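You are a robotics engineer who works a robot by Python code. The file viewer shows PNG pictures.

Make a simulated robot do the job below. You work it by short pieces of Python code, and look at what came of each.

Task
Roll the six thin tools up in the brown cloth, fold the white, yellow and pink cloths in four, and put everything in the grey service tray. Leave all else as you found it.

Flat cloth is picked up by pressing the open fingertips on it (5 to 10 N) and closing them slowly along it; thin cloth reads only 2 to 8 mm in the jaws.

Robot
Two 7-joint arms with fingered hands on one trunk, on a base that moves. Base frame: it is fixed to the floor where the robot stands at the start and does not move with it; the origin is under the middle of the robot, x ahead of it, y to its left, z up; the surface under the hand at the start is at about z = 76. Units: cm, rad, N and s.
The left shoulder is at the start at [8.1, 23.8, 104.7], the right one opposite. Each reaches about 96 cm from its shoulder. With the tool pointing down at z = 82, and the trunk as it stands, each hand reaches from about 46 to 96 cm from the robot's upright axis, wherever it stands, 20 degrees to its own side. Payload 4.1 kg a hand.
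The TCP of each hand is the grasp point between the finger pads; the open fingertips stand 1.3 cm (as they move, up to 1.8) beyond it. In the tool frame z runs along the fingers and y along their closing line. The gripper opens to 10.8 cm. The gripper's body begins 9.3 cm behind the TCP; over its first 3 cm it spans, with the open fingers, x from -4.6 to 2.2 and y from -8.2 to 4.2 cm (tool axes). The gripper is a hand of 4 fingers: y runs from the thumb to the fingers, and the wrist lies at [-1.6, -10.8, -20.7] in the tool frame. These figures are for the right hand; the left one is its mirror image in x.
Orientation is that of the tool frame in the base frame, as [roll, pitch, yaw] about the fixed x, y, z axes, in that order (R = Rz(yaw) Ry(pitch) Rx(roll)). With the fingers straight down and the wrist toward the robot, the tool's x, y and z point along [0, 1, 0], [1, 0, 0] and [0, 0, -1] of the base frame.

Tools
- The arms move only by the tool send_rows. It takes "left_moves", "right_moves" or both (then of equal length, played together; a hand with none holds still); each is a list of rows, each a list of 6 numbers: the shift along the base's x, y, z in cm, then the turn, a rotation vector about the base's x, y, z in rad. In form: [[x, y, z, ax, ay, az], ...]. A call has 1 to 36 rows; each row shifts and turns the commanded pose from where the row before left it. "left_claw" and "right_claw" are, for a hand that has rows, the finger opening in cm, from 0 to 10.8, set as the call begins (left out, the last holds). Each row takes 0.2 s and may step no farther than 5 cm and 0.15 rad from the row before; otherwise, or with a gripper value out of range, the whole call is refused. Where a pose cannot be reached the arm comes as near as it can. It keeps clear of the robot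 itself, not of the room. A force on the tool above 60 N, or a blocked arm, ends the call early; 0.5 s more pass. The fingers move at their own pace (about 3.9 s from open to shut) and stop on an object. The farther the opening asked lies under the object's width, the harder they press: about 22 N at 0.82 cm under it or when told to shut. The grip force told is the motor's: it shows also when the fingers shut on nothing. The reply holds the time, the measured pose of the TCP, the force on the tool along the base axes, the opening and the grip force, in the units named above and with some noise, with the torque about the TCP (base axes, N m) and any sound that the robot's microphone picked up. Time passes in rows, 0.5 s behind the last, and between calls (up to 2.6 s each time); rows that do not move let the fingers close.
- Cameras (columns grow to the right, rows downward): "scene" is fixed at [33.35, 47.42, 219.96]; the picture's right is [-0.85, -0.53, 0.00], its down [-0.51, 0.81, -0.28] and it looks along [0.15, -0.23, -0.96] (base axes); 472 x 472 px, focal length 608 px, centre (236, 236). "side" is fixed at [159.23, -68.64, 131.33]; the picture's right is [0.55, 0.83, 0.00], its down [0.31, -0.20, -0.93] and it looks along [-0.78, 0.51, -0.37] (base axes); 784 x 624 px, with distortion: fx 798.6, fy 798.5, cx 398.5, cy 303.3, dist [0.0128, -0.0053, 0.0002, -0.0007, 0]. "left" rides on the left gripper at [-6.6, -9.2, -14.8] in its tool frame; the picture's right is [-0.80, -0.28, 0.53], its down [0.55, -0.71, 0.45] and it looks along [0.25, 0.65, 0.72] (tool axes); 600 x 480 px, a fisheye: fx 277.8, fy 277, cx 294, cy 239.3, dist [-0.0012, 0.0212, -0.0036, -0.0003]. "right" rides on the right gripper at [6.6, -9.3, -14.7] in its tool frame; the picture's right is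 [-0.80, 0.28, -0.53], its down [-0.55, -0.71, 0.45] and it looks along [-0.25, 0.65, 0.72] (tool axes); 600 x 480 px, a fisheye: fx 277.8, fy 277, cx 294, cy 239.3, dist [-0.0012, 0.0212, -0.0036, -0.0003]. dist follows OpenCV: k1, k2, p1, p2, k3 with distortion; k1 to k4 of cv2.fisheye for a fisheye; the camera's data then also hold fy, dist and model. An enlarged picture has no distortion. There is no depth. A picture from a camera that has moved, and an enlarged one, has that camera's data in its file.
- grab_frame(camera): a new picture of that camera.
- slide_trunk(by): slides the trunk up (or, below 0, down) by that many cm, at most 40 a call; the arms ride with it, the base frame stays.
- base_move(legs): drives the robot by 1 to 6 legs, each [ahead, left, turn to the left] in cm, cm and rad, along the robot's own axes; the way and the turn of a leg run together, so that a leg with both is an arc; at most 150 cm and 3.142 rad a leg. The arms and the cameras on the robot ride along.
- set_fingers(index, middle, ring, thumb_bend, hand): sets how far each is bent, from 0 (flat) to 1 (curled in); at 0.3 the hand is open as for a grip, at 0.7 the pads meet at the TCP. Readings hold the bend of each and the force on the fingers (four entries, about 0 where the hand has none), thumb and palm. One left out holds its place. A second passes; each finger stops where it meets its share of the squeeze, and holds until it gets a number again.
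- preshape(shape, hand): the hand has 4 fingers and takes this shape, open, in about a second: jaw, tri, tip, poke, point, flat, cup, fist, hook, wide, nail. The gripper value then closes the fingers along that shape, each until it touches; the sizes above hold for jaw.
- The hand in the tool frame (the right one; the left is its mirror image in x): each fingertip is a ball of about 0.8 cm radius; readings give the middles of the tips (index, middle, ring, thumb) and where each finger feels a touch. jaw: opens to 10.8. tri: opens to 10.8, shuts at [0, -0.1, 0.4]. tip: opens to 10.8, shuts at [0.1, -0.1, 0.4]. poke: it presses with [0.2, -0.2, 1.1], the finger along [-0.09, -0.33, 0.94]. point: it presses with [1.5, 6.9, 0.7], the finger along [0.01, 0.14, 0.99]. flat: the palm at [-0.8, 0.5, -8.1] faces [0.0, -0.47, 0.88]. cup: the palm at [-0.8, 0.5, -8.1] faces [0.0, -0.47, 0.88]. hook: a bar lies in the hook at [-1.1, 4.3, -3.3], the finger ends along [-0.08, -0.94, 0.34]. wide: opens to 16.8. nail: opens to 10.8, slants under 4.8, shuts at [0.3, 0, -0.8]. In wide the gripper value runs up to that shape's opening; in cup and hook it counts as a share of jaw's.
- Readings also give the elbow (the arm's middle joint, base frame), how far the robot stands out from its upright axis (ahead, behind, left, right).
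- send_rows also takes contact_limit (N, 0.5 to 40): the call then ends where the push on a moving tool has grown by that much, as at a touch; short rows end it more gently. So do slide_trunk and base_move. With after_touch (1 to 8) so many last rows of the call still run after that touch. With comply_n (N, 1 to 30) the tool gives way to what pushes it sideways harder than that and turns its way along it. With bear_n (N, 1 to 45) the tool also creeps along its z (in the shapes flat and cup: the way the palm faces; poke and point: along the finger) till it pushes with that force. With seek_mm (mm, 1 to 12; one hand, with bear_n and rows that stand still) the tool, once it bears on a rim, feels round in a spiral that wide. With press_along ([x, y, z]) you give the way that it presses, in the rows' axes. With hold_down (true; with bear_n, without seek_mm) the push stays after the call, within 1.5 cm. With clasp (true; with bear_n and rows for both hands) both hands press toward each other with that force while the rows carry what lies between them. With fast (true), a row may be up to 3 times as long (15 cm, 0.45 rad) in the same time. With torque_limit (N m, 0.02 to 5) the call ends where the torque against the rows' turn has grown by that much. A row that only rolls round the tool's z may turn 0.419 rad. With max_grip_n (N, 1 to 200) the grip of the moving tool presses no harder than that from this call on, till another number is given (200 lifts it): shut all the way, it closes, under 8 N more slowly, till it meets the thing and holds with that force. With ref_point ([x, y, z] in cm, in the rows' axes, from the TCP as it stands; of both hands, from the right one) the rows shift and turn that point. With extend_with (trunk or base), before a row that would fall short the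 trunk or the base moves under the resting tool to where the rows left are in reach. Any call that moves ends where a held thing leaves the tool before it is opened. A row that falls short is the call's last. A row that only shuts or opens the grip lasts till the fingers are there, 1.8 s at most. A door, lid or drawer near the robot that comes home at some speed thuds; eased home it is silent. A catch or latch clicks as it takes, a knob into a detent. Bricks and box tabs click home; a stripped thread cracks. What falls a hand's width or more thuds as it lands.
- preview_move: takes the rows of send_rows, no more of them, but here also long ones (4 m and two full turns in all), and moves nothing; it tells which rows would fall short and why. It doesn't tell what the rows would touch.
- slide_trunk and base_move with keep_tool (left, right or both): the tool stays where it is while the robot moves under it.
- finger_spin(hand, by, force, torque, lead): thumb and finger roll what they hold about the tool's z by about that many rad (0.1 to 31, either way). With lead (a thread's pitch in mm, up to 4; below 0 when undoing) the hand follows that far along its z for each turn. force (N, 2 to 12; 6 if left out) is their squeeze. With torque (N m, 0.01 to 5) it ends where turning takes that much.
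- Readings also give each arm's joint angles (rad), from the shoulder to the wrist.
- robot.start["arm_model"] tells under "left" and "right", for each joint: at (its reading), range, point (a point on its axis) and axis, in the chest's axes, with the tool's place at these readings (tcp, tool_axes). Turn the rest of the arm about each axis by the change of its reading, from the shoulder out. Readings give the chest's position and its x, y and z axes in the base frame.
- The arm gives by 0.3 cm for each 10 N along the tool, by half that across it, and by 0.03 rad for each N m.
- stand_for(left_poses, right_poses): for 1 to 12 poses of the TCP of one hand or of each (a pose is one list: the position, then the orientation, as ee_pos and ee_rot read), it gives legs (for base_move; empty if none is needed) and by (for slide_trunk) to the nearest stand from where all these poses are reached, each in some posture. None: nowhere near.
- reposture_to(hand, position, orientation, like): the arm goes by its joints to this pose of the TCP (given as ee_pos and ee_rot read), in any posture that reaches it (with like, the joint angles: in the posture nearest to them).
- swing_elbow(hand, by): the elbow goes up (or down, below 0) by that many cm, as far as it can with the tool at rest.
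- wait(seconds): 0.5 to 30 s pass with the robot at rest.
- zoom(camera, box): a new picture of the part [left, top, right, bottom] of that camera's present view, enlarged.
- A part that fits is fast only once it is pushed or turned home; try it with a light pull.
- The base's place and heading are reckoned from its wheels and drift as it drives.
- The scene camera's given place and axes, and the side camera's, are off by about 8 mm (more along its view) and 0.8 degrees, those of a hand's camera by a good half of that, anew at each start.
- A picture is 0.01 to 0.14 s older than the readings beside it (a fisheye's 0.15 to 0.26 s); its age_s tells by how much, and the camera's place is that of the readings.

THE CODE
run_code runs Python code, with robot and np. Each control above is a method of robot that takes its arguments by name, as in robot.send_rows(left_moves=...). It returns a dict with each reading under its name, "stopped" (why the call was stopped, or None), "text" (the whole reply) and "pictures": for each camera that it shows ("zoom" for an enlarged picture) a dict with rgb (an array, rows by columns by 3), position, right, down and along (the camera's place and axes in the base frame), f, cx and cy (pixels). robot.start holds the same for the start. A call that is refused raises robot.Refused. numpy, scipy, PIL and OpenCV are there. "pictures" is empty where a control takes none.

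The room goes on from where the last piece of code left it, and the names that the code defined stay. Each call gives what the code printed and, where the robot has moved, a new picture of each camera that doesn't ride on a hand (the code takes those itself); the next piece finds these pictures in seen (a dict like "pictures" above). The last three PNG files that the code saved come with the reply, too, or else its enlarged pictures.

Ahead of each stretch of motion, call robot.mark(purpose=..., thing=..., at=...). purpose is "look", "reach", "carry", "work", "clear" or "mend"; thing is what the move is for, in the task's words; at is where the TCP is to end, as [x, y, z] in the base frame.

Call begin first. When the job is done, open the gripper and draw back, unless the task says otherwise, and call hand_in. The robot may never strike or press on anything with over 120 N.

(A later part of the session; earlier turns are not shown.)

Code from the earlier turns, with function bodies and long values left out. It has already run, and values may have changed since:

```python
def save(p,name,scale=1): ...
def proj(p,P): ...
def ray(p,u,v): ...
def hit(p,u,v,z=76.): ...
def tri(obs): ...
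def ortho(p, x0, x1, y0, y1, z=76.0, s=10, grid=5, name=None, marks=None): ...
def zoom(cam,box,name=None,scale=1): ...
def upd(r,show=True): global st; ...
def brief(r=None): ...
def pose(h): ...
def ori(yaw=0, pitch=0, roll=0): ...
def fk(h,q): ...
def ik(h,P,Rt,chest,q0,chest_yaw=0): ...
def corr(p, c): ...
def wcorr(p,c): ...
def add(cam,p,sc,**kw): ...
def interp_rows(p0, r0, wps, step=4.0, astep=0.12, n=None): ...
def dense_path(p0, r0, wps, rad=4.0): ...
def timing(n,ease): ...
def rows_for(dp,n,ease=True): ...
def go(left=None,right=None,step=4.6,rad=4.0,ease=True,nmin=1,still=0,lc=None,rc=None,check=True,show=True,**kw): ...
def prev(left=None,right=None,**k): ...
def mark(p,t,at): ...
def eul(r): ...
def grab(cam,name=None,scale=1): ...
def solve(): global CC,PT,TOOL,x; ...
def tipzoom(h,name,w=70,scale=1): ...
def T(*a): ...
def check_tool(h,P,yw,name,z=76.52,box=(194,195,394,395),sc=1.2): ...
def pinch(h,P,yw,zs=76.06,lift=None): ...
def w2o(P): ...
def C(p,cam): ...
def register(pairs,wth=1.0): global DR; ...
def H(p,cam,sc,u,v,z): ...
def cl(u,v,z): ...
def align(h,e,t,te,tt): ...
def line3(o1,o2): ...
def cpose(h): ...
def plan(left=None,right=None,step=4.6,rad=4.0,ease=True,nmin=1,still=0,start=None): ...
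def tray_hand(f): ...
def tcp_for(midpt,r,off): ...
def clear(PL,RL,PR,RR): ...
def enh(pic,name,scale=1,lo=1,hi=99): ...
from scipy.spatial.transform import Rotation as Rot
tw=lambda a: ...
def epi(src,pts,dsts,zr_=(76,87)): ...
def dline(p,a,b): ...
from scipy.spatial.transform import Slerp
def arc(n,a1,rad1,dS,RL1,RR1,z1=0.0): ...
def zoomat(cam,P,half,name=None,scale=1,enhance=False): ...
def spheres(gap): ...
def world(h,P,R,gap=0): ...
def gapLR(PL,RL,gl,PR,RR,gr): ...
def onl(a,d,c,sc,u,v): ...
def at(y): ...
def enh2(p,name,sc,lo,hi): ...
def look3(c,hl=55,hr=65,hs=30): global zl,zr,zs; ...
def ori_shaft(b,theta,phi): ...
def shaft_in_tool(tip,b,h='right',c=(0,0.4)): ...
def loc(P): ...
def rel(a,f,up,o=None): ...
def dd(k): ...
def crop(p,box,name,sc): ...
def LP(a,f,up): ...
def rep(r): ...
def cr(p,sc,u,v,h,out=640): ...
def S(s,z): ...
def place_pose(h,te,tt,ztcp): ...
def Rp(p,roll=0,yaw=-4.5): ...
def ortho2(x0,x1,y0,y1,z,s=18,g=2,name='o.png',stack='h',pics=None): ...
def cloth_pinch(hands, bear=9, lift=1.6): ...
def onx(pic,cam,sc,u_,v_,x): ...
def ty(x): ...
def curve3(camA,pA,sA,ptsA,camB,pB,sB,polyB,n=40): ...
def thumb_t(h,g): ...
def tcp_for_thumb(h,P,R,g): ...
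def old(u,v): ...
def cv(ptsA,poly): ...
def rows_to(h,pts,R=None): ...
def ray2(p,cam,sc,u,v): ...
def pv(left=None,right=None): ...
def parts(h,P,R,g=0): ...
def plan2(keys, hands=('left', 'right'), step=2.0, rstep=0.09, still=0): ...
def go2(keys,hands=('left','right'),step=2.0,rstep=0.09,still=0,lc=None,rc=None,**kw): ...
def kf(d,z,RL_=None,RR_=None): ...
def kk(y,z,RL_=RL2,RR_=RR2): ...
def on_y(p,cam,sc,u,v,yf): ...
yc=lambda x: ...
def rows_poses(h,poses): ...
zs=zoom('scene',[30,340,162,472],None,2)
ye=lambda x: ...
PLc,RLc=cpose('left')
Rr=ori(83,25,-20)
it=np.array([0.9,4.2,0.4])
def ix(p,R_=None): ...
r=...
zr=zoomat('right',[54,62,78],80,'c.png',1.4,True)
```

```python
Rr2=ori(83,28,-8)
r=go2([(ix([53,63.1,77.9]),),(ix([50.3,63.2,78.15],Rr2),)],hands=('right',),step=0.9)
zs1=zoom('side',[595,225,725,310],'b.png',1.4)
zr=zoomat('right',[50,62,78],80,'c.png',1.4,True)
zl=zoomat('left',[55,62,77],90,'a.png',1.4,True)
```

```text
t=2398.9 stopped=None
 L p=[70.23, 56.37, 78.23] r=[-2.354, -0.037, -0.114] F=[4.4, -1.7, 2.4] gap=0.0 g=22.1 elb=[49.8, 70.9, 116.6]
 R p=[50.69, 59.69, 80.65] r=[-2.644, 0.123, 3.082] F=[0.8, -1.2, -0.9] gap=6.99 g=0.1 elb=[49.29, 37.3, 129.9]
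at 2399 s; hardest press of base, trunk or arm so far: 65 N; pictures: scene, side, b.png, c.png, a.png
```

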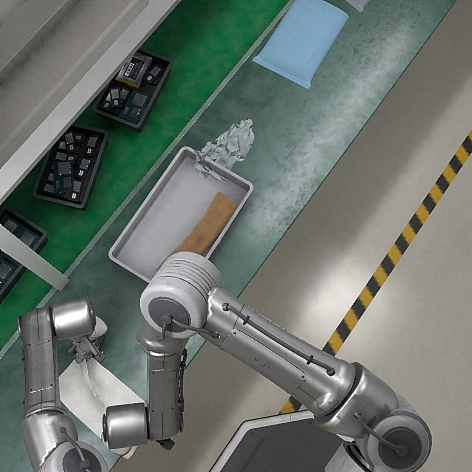

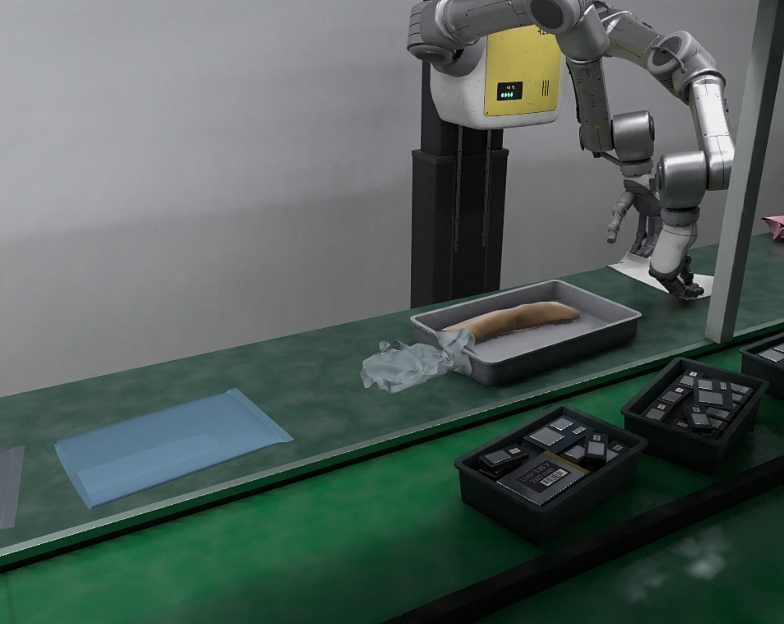

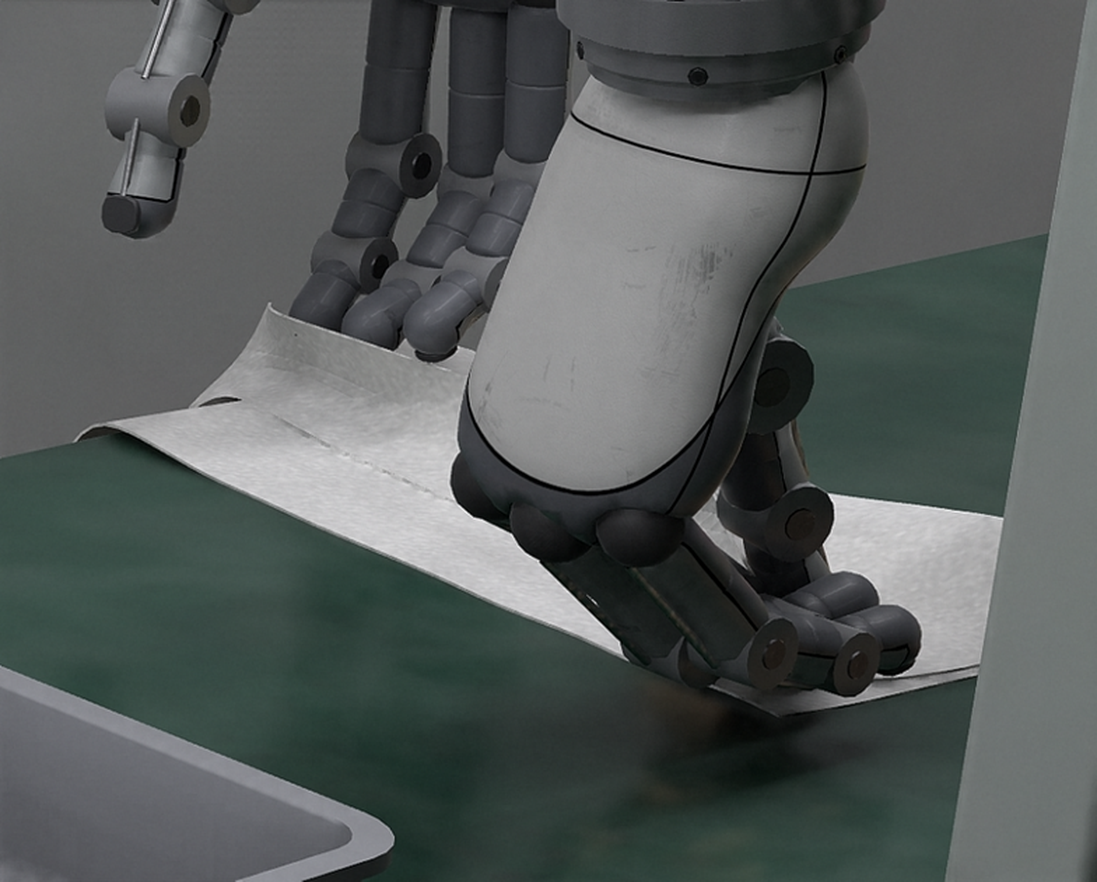

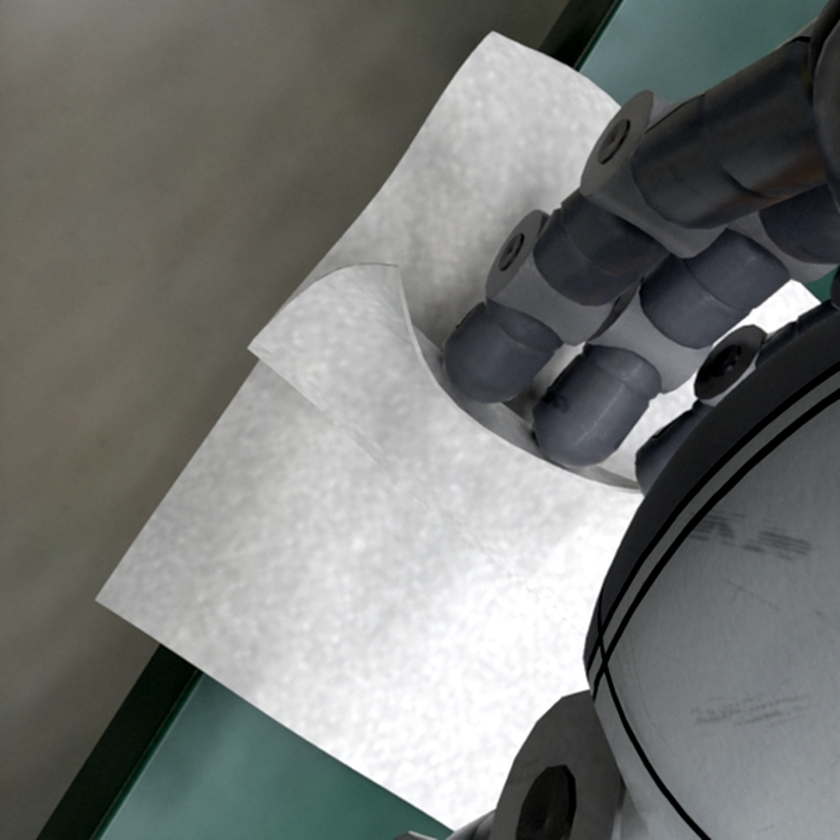

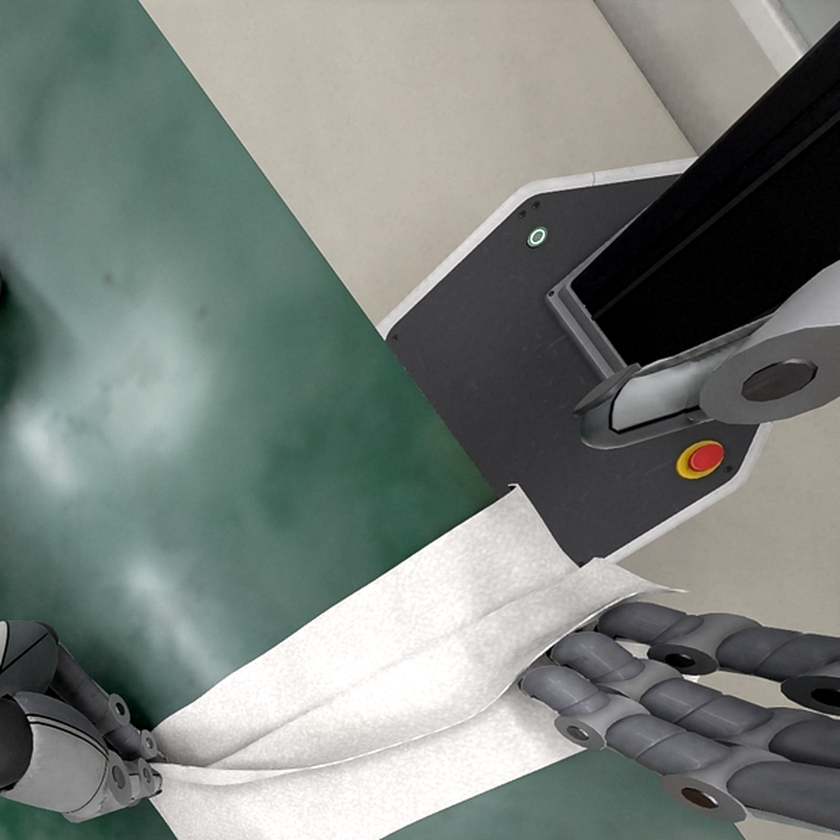

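```python
i0=np.array([50.3,63.2,78.15]); i1=np.array([49.6,62.0,78.05]); poses=[]
Rr3=ori(83,15,-3); sl=Slerp([0,1],Rot.concatenate([Rr2,Rr3]))
for i in range(1,15):
    g=max(0,7-0.554*i); k=min(1,i/7); Rk=sl(min(1,i/10))
    poses.append((i0+(i1-i0)*k-Rk.apply([0.95,0.75+3.55*g/7,0.38]),Rk))
r=upd(robot.send_rows(right_moves=rows_poses('right',poses),right_claw=0),True)
print(r['right_fingertips'])
zs1=zoom('side',[595,225,725,310],'b.png',1.4)
zr=zoomat('right',[50,61.5,78],70,'c.png',1.4,True)
zl=zoomat('left',[55,62,77],80,'a.png',1.4,True)
```

```text
t=2402.2 stopped=None
 L p=[70.23, 56.35, 78.23] r=[-2.354, -0.037, -0.112] F=[4.9, -2.2, 1.5] gap=0.0 g=22.5 elb=[49.8, 70.9, 116.6]
 R p=[50.45, 61.22, 78.68] r=[-2.879, 0.052, 3.035] F=[0.9, -3.1, -1.1] gap=0.0 g=12.4 elb=[49.5, 29.9, 123.7]
[[0.89, -0.09, 0.34], [-1.07, 0.09, 0.41], [-2.64, -0.02, 0.0], [0.01, -0.9, 0.51]]
at 2404 s; hardest press of base, trunk or arm so far: 65 N; pictures: scene, side, b.png, c.png, a.png
```

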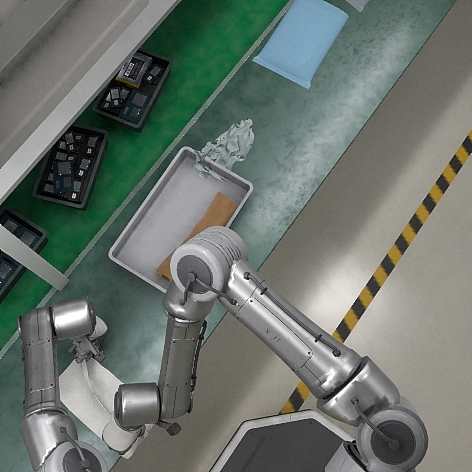

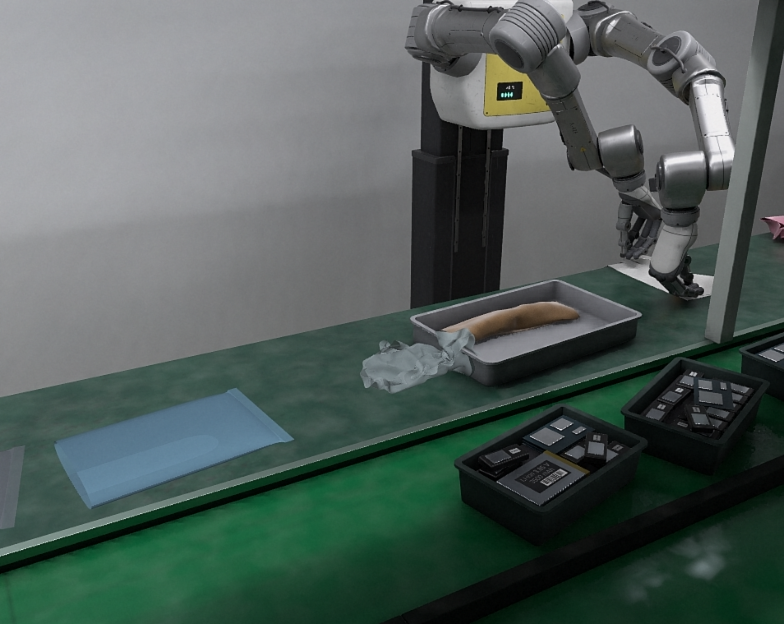

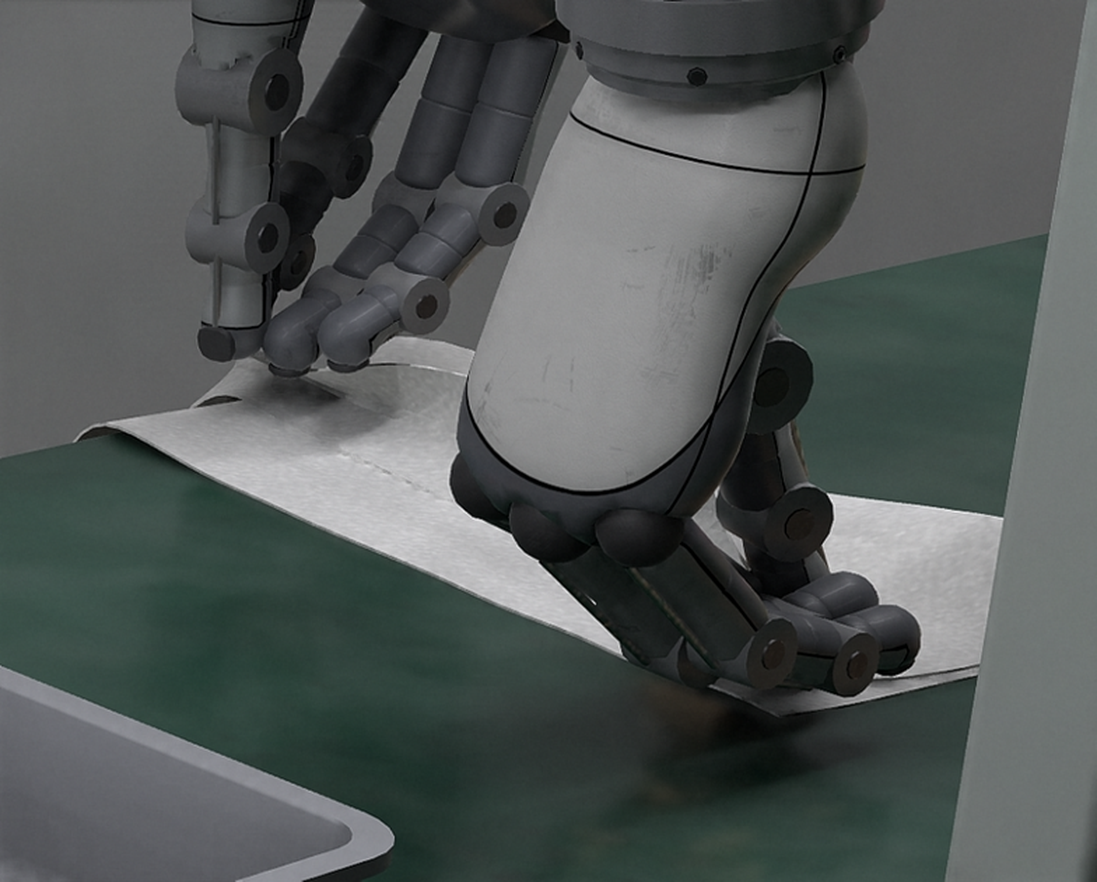

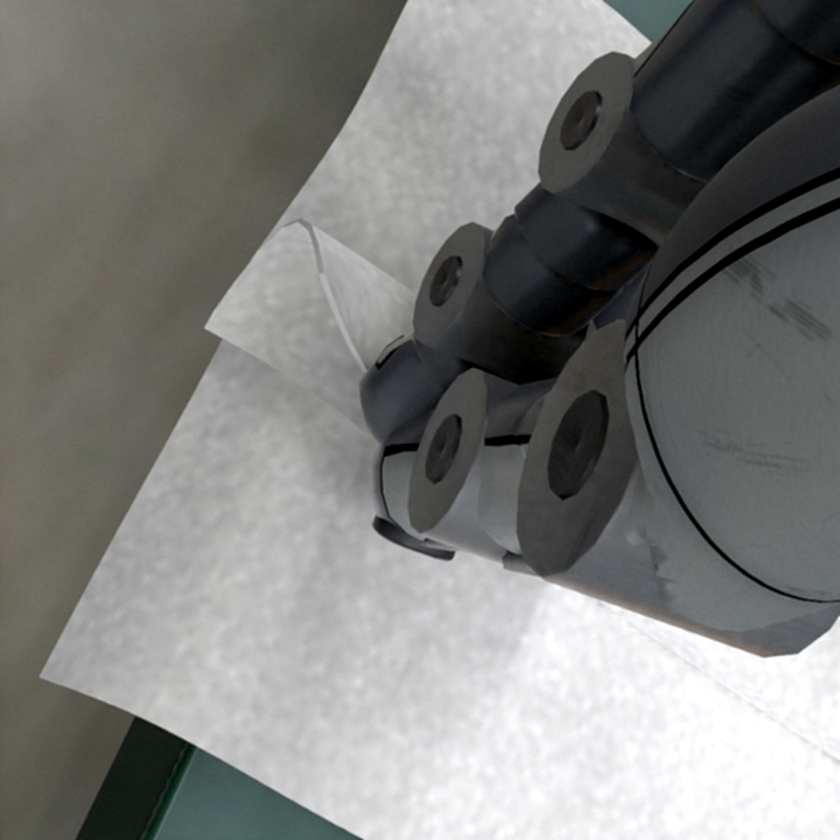

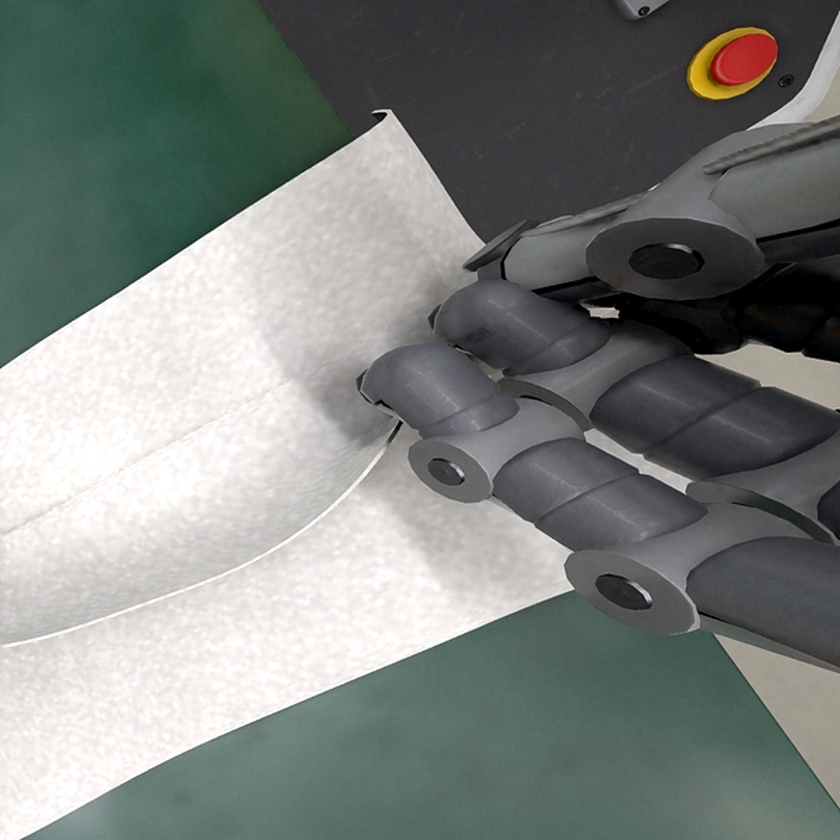

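```python
i0=np.array([49.6,62.0,78.05]); i1=np.array([49.6,64.3,78.1]); poses=[]
for i in range(1,9):
    g=min(3.6,0.554*i); k=min(1,i/7)
    poses.append((i0+(i1-i0)*k+[0,0,0.35*np.sin(np.pi*k)]-Rr3.apply([0.95,0.75+3.55*g/7,0.38]),Rr3))
r=upd(robot.send_rows(right_moves=rows_poses('right',poses),right_claw=3.6),True)
print([np.round(pose('right')[0]+pose('right')[1].apply(t),1) for t in r['right_fingertips']])
zs1=zoom('side',[600,235,670,285],'b.png',1.4)
zr=zoomat('right',[50,62,78],70,'c.png',1.4,True)
zl=zoomat('left',[52,62,77],60,'a.png',1.4,True)
```

```text
t=2407.6 stopped=None
 L p=[70.23, 56.35, 78.23] r=[-2.354, -0.037, -0.112] F=[4.9, -2.1, 1.7] gap=0.0 g=22.1 elb=[49.8, 70.9, 116.6]
 R p=[50.27, 61.84, 79.15] r=[-2.879, 0.052, 3.035] F=[1.0, -2.2, -2.1] gap=3.56 g=0.0 elb=[49.6, 30.4, 124.0]
[array([49.7, 64.3, 77.9]), array([51.5, 64.1, 78.1]), array([53.3, 64. , 78.6]), array([50.1, 59.2, 79.5])]
at 2408 s; hardest press of base, trunk or arm so far: 65 N; pictures: scene, side, b.png, c.png, a.png
```

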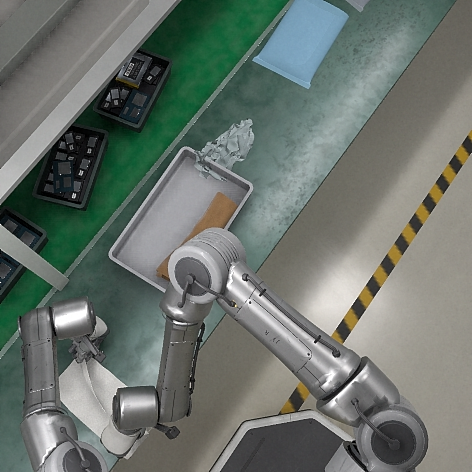

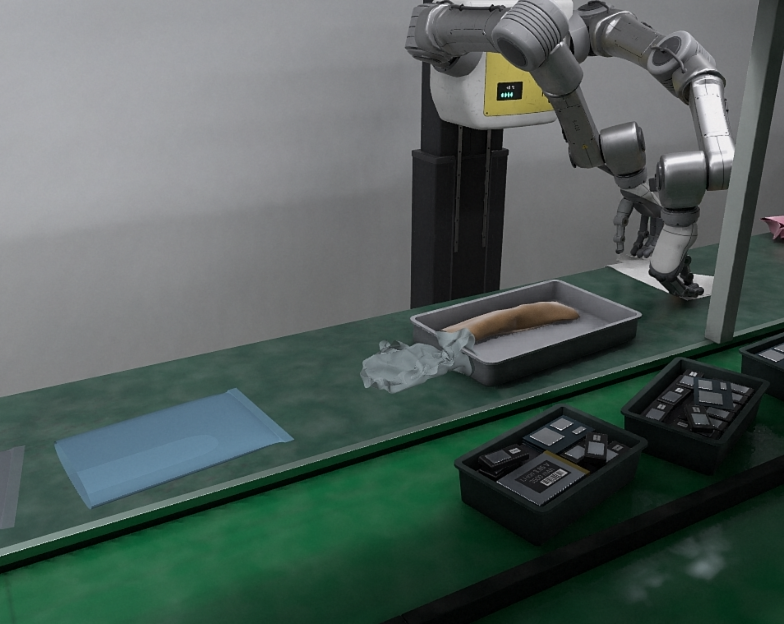

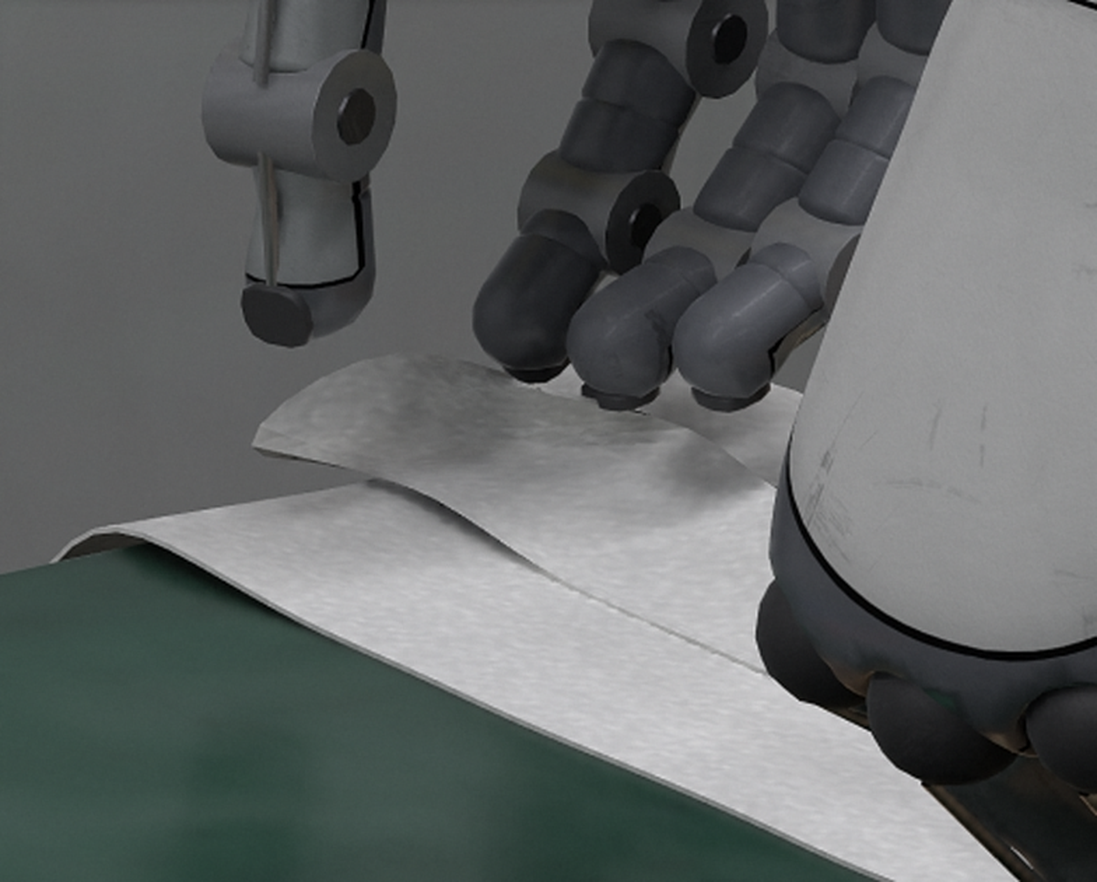

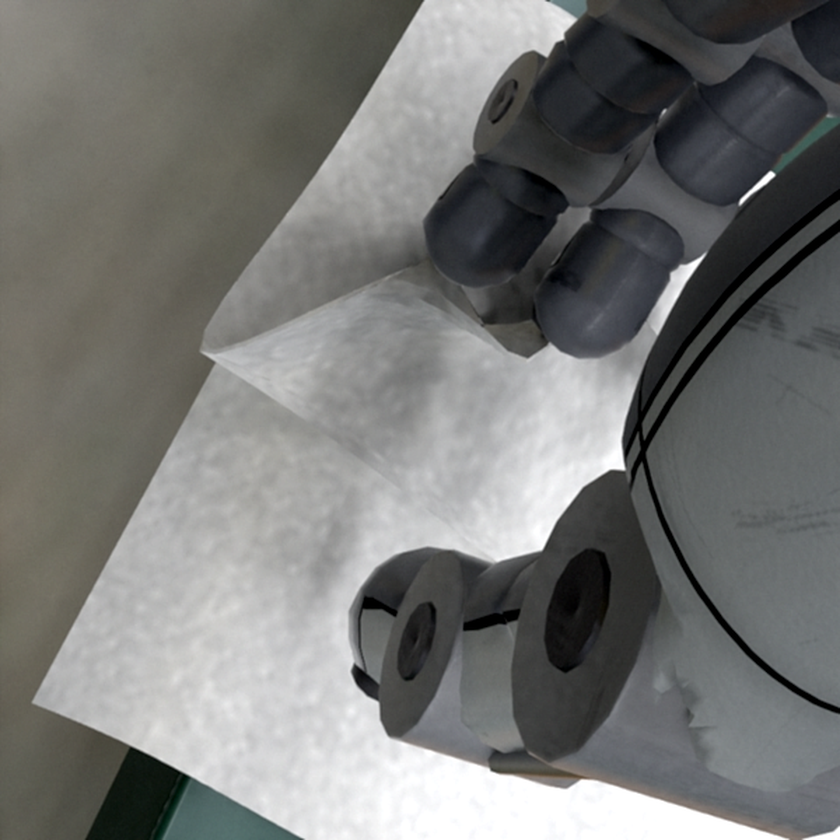

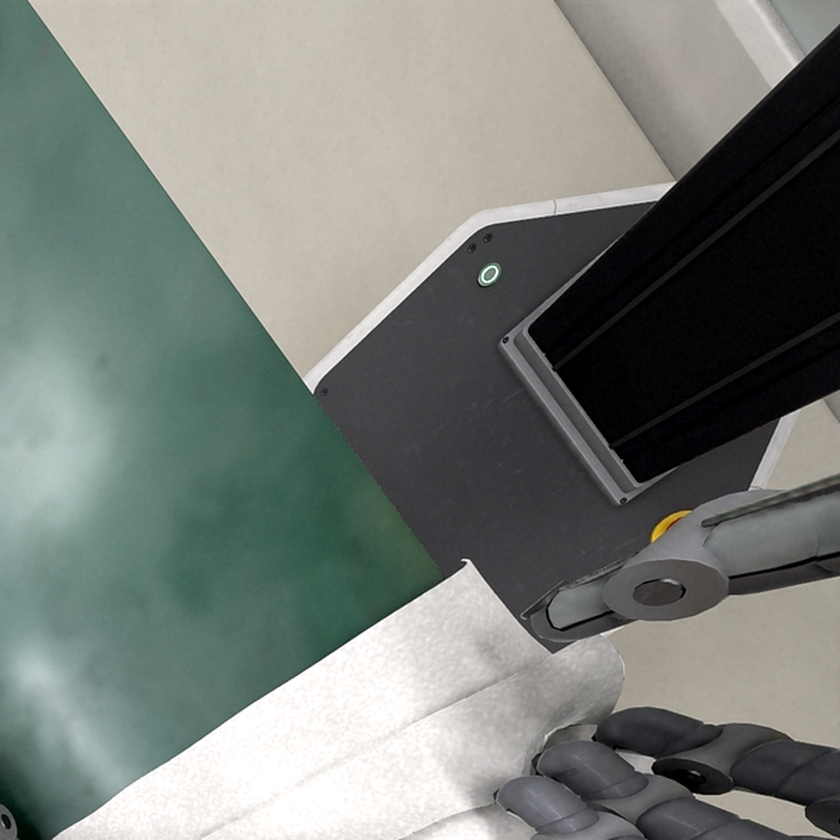

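```python
Rr4=ori(83,7,-3)
r=go2([((np.array([49.8,64.5,77.4])-Rr4.apply([0.95,2.58,0.38]),Rr4),)],hands=('right',),step=0.5,rstep=0.06)
p0=cpose('right')[0]; p1=np.array([50.55,62.35,77.85])
poses=[(p0+(p1-p0)*min(1,i/6),Rr4) for i in range(1,9)]
r=upd(robot.send_rows(right_moves=rows_poses('right',poses),right_claw=0),True)
print(r['right_fingertips'])
r=go2([(([50.5,61.3,79.6],ori(83,0,-3)),)],hands=('right',),step=0.8)
zs1=zoom('side',[600,235,670,285],'b.png',1.4)
zr=zoomat('right',[50,62,78],70,'c.png',1.4,True)
zl=zoomat('left',[56,62,77],100,'a.png',1.6,True)
```

```text
t=2408.9 stopped=None
 L p=[70.24, 56.36, 78.23] r=[-2.354, -0.037, -0.112] F=[3.8, -1.8, 1.6] gap=0.0 g=22.1 elb=[49.8, 70.9, 116.6]
 R p=[50.35, 61.87, 78.12] r=[-3.019, 0.052, 3.028] F=[1.9, -0.8, -0.8] gap=3.57 g=0.0 elb=[48.4, 25.4, 119.3]
t=2411.0 stopped=None
 L p=[70.23, 56.34, 78.23] r=[-2.354, -0.037, -0.112] F=[3.6, -1.8, 1.7] gap=0.0 g=21.9 elb=[49.8, 70.9, 116.6]
 R p=[50.57, 62.35, 77.84] r=[-3.021, 0.05, 3.024] F=[1.0, -1.0, -0.6] gap=0.0 g=7.9 elb=[48.5, 25.8, 119.0]
[[0.97, 0.2, 0.34], [-0.92, 0.06, 0.44], [-2.67, 0.13, 0.0], [0.1, -0.79, 0.48]]
t=2413.1 stopped=None
 L p=[70.23, 56.33, 78.22] r=[-2.354, -0.037, -0.112] F=[4.2, -1.8, 1.6] gap=0.0 g=22.1 elb=[49.8, 70.9, 116.6]
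 R p=[50.46, 61.38, 79.62] r=[-3.142, 0.049, 3.016] F=[1.9, -1.7, -1.6] gap=0.0 g=3.0 elb=[46.7, 21.2, 117.5]
at 2413 s; hardest press of base, trunk or arm so far: 65 N; pictures: scene, side, b.png, c.png, a.png
```

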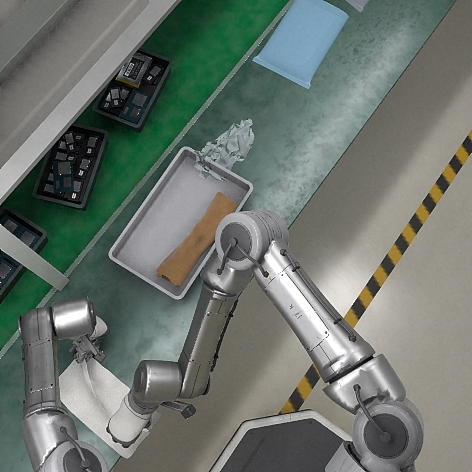

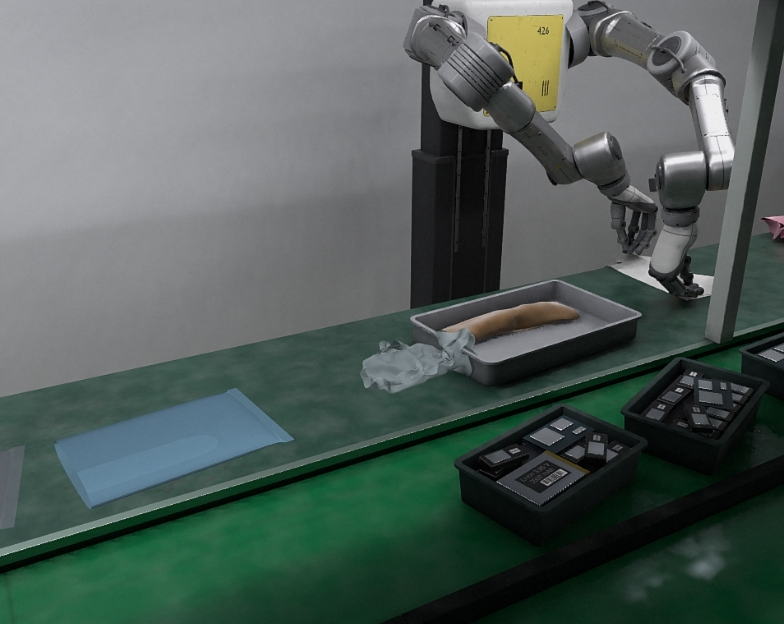

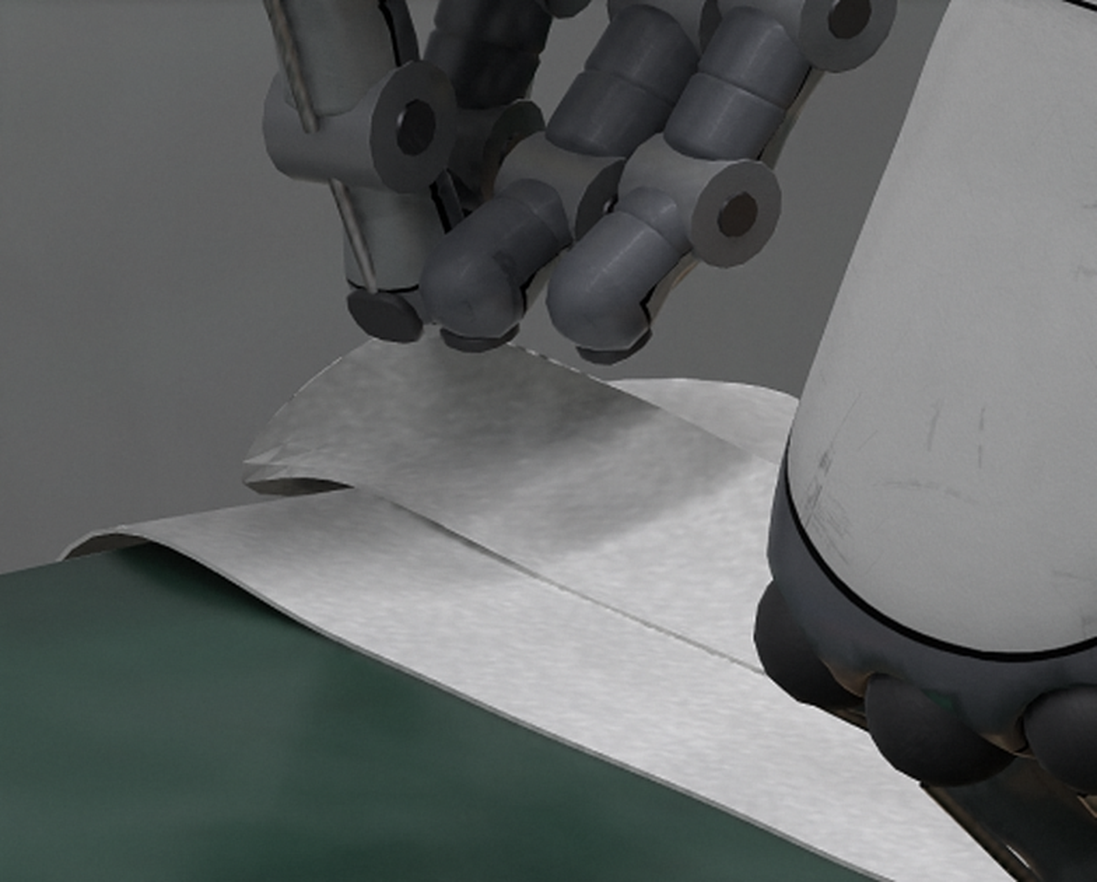

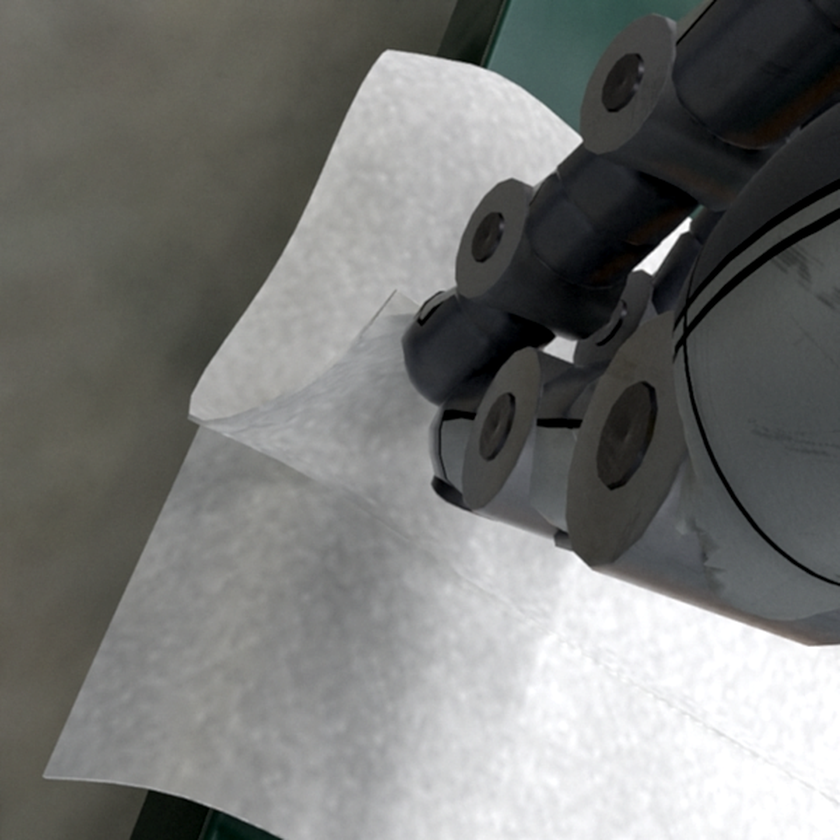

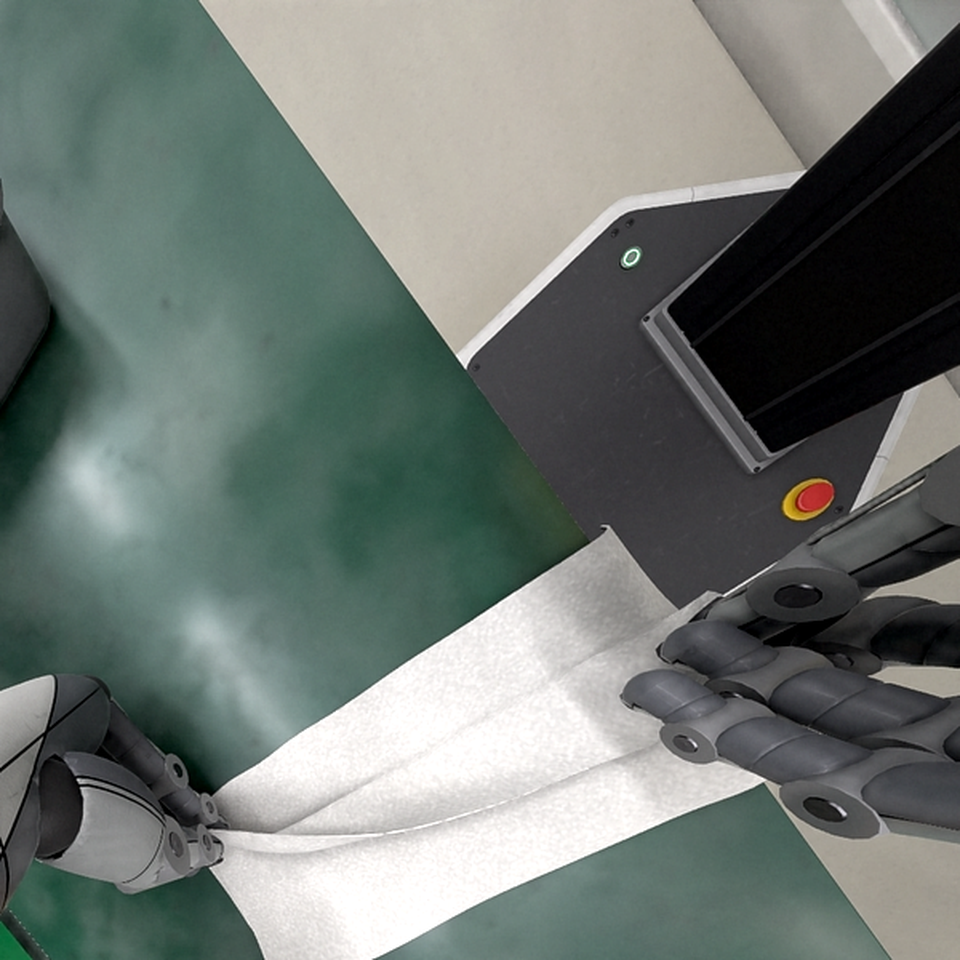

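```python
r=go2([(([50.2,60.2,80.9],ori(83,-6,-3)),),(([49.8,58.3,80.2],ori(83,-14,-3)),),(([49.4,57.0,78.6],ori(83,-22,-3)),)],hands=('right',),step=0.8,rstep=0.06)
zs1=zoom('side',[595,225,725,310],'b.png',1.4)
zr=zoomat('right',[51,59,78],100,'c.png',1.4,True)
zl=zoomat('left',[58,60,77],100,'a.png',1.6,True)
```

```text
t=2415.4 stopped=None
 L p=[70.24, 56.34, 78.23] r=[-2.354, -0.037, -0.112] F=[3.5, -0.6, 1.5] gap=0.0 g=21.9 elb=[49.8, 71.0, 116.6]
 R p=[49.38, 56.94, 78.55] r=[2.757, 0.049, 3.0] F=[1.7, -3.0, -1.4] gap=0.0 g=3.0 elb=[36.3, 10.2, 107.3]
at 2415 s; hardest press of base, trunk or arm so far: 65 N; pictures: scene, side, b.png, c.png, a.png
```

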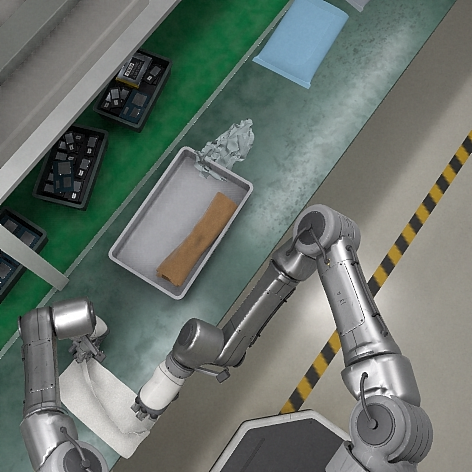

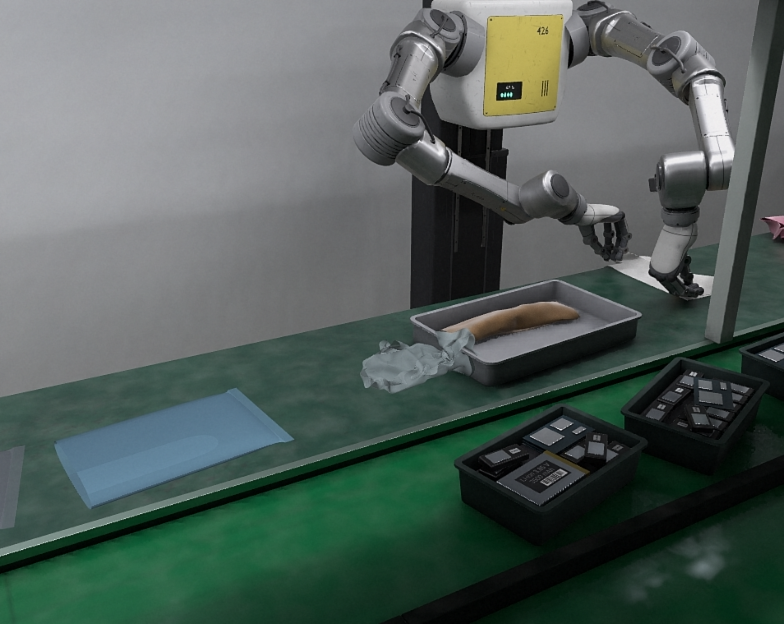

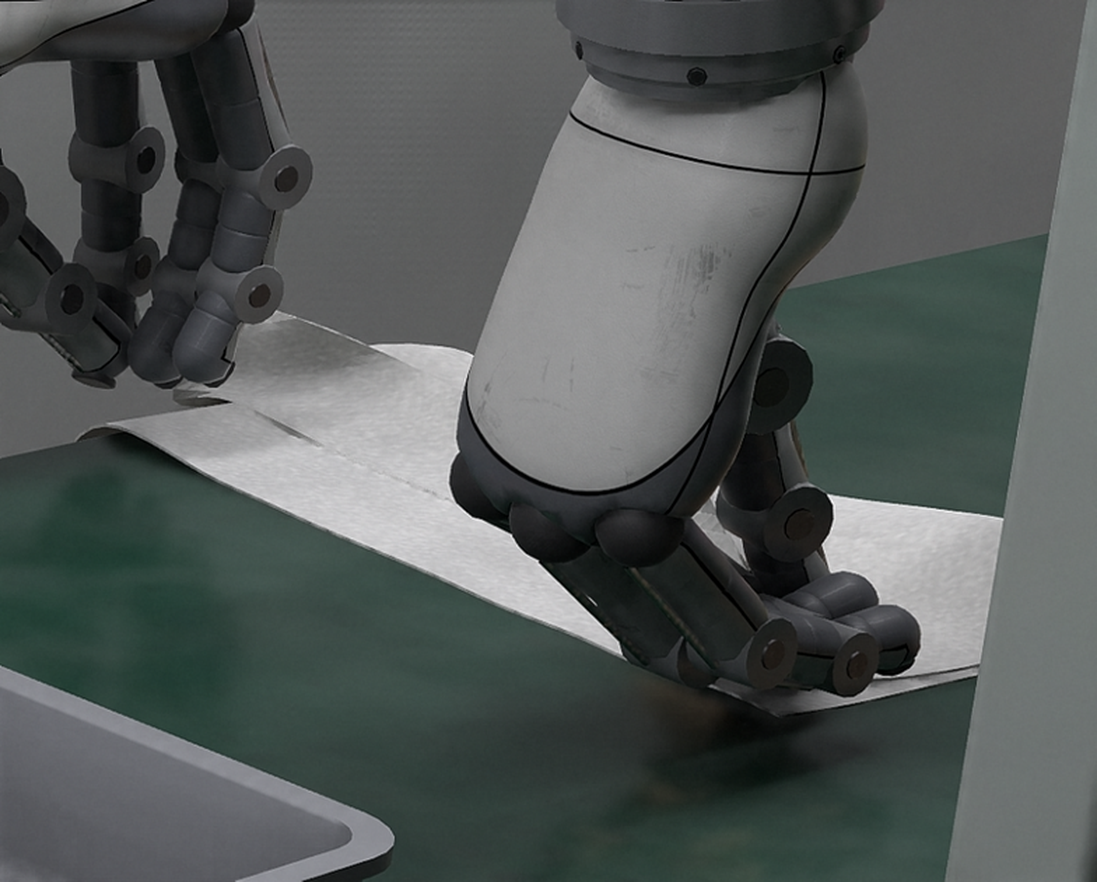

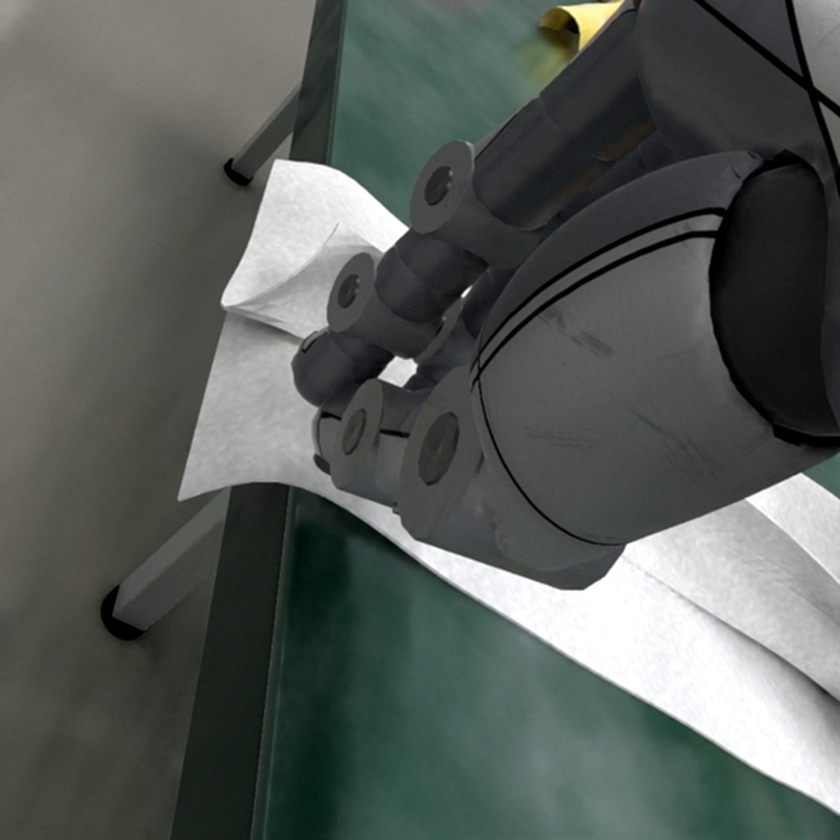

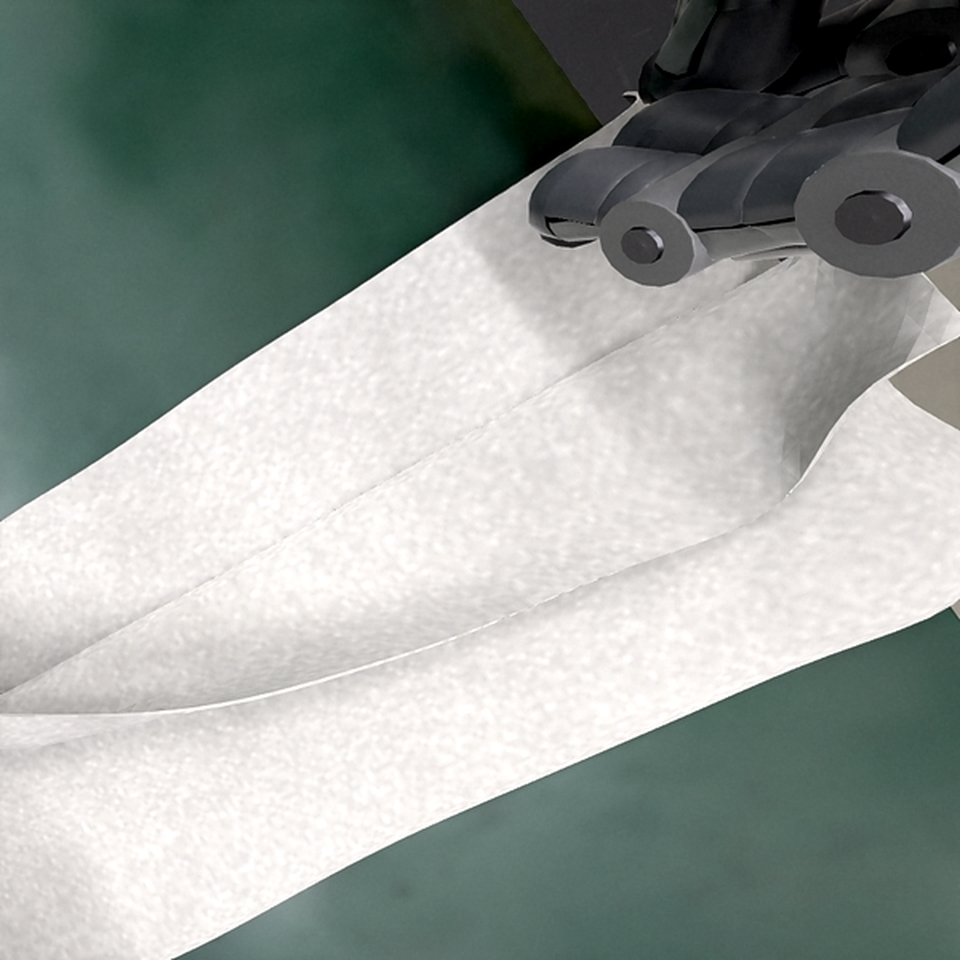

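```python
zr=zoomat('right',[49.5,62.5,78],40,'c.png',1.4,True)
zl=zoomat('left',[50,63,78],45,'a.png',1.4,True)
zs=zoom('scene',[90,390,172,472],None,2)
ortho(C(zs,'scene'),44,60,54,72,78.0,45,1,'b.png')
print(T(('right',zr,1.4,0,0),('side',zs1,1.4,277,312)) if 0 else '')
```

```text
at 2415 s; hardest press of base, trunk or arm so far: 65 N; pictures: c.png, a.png, b.png
```

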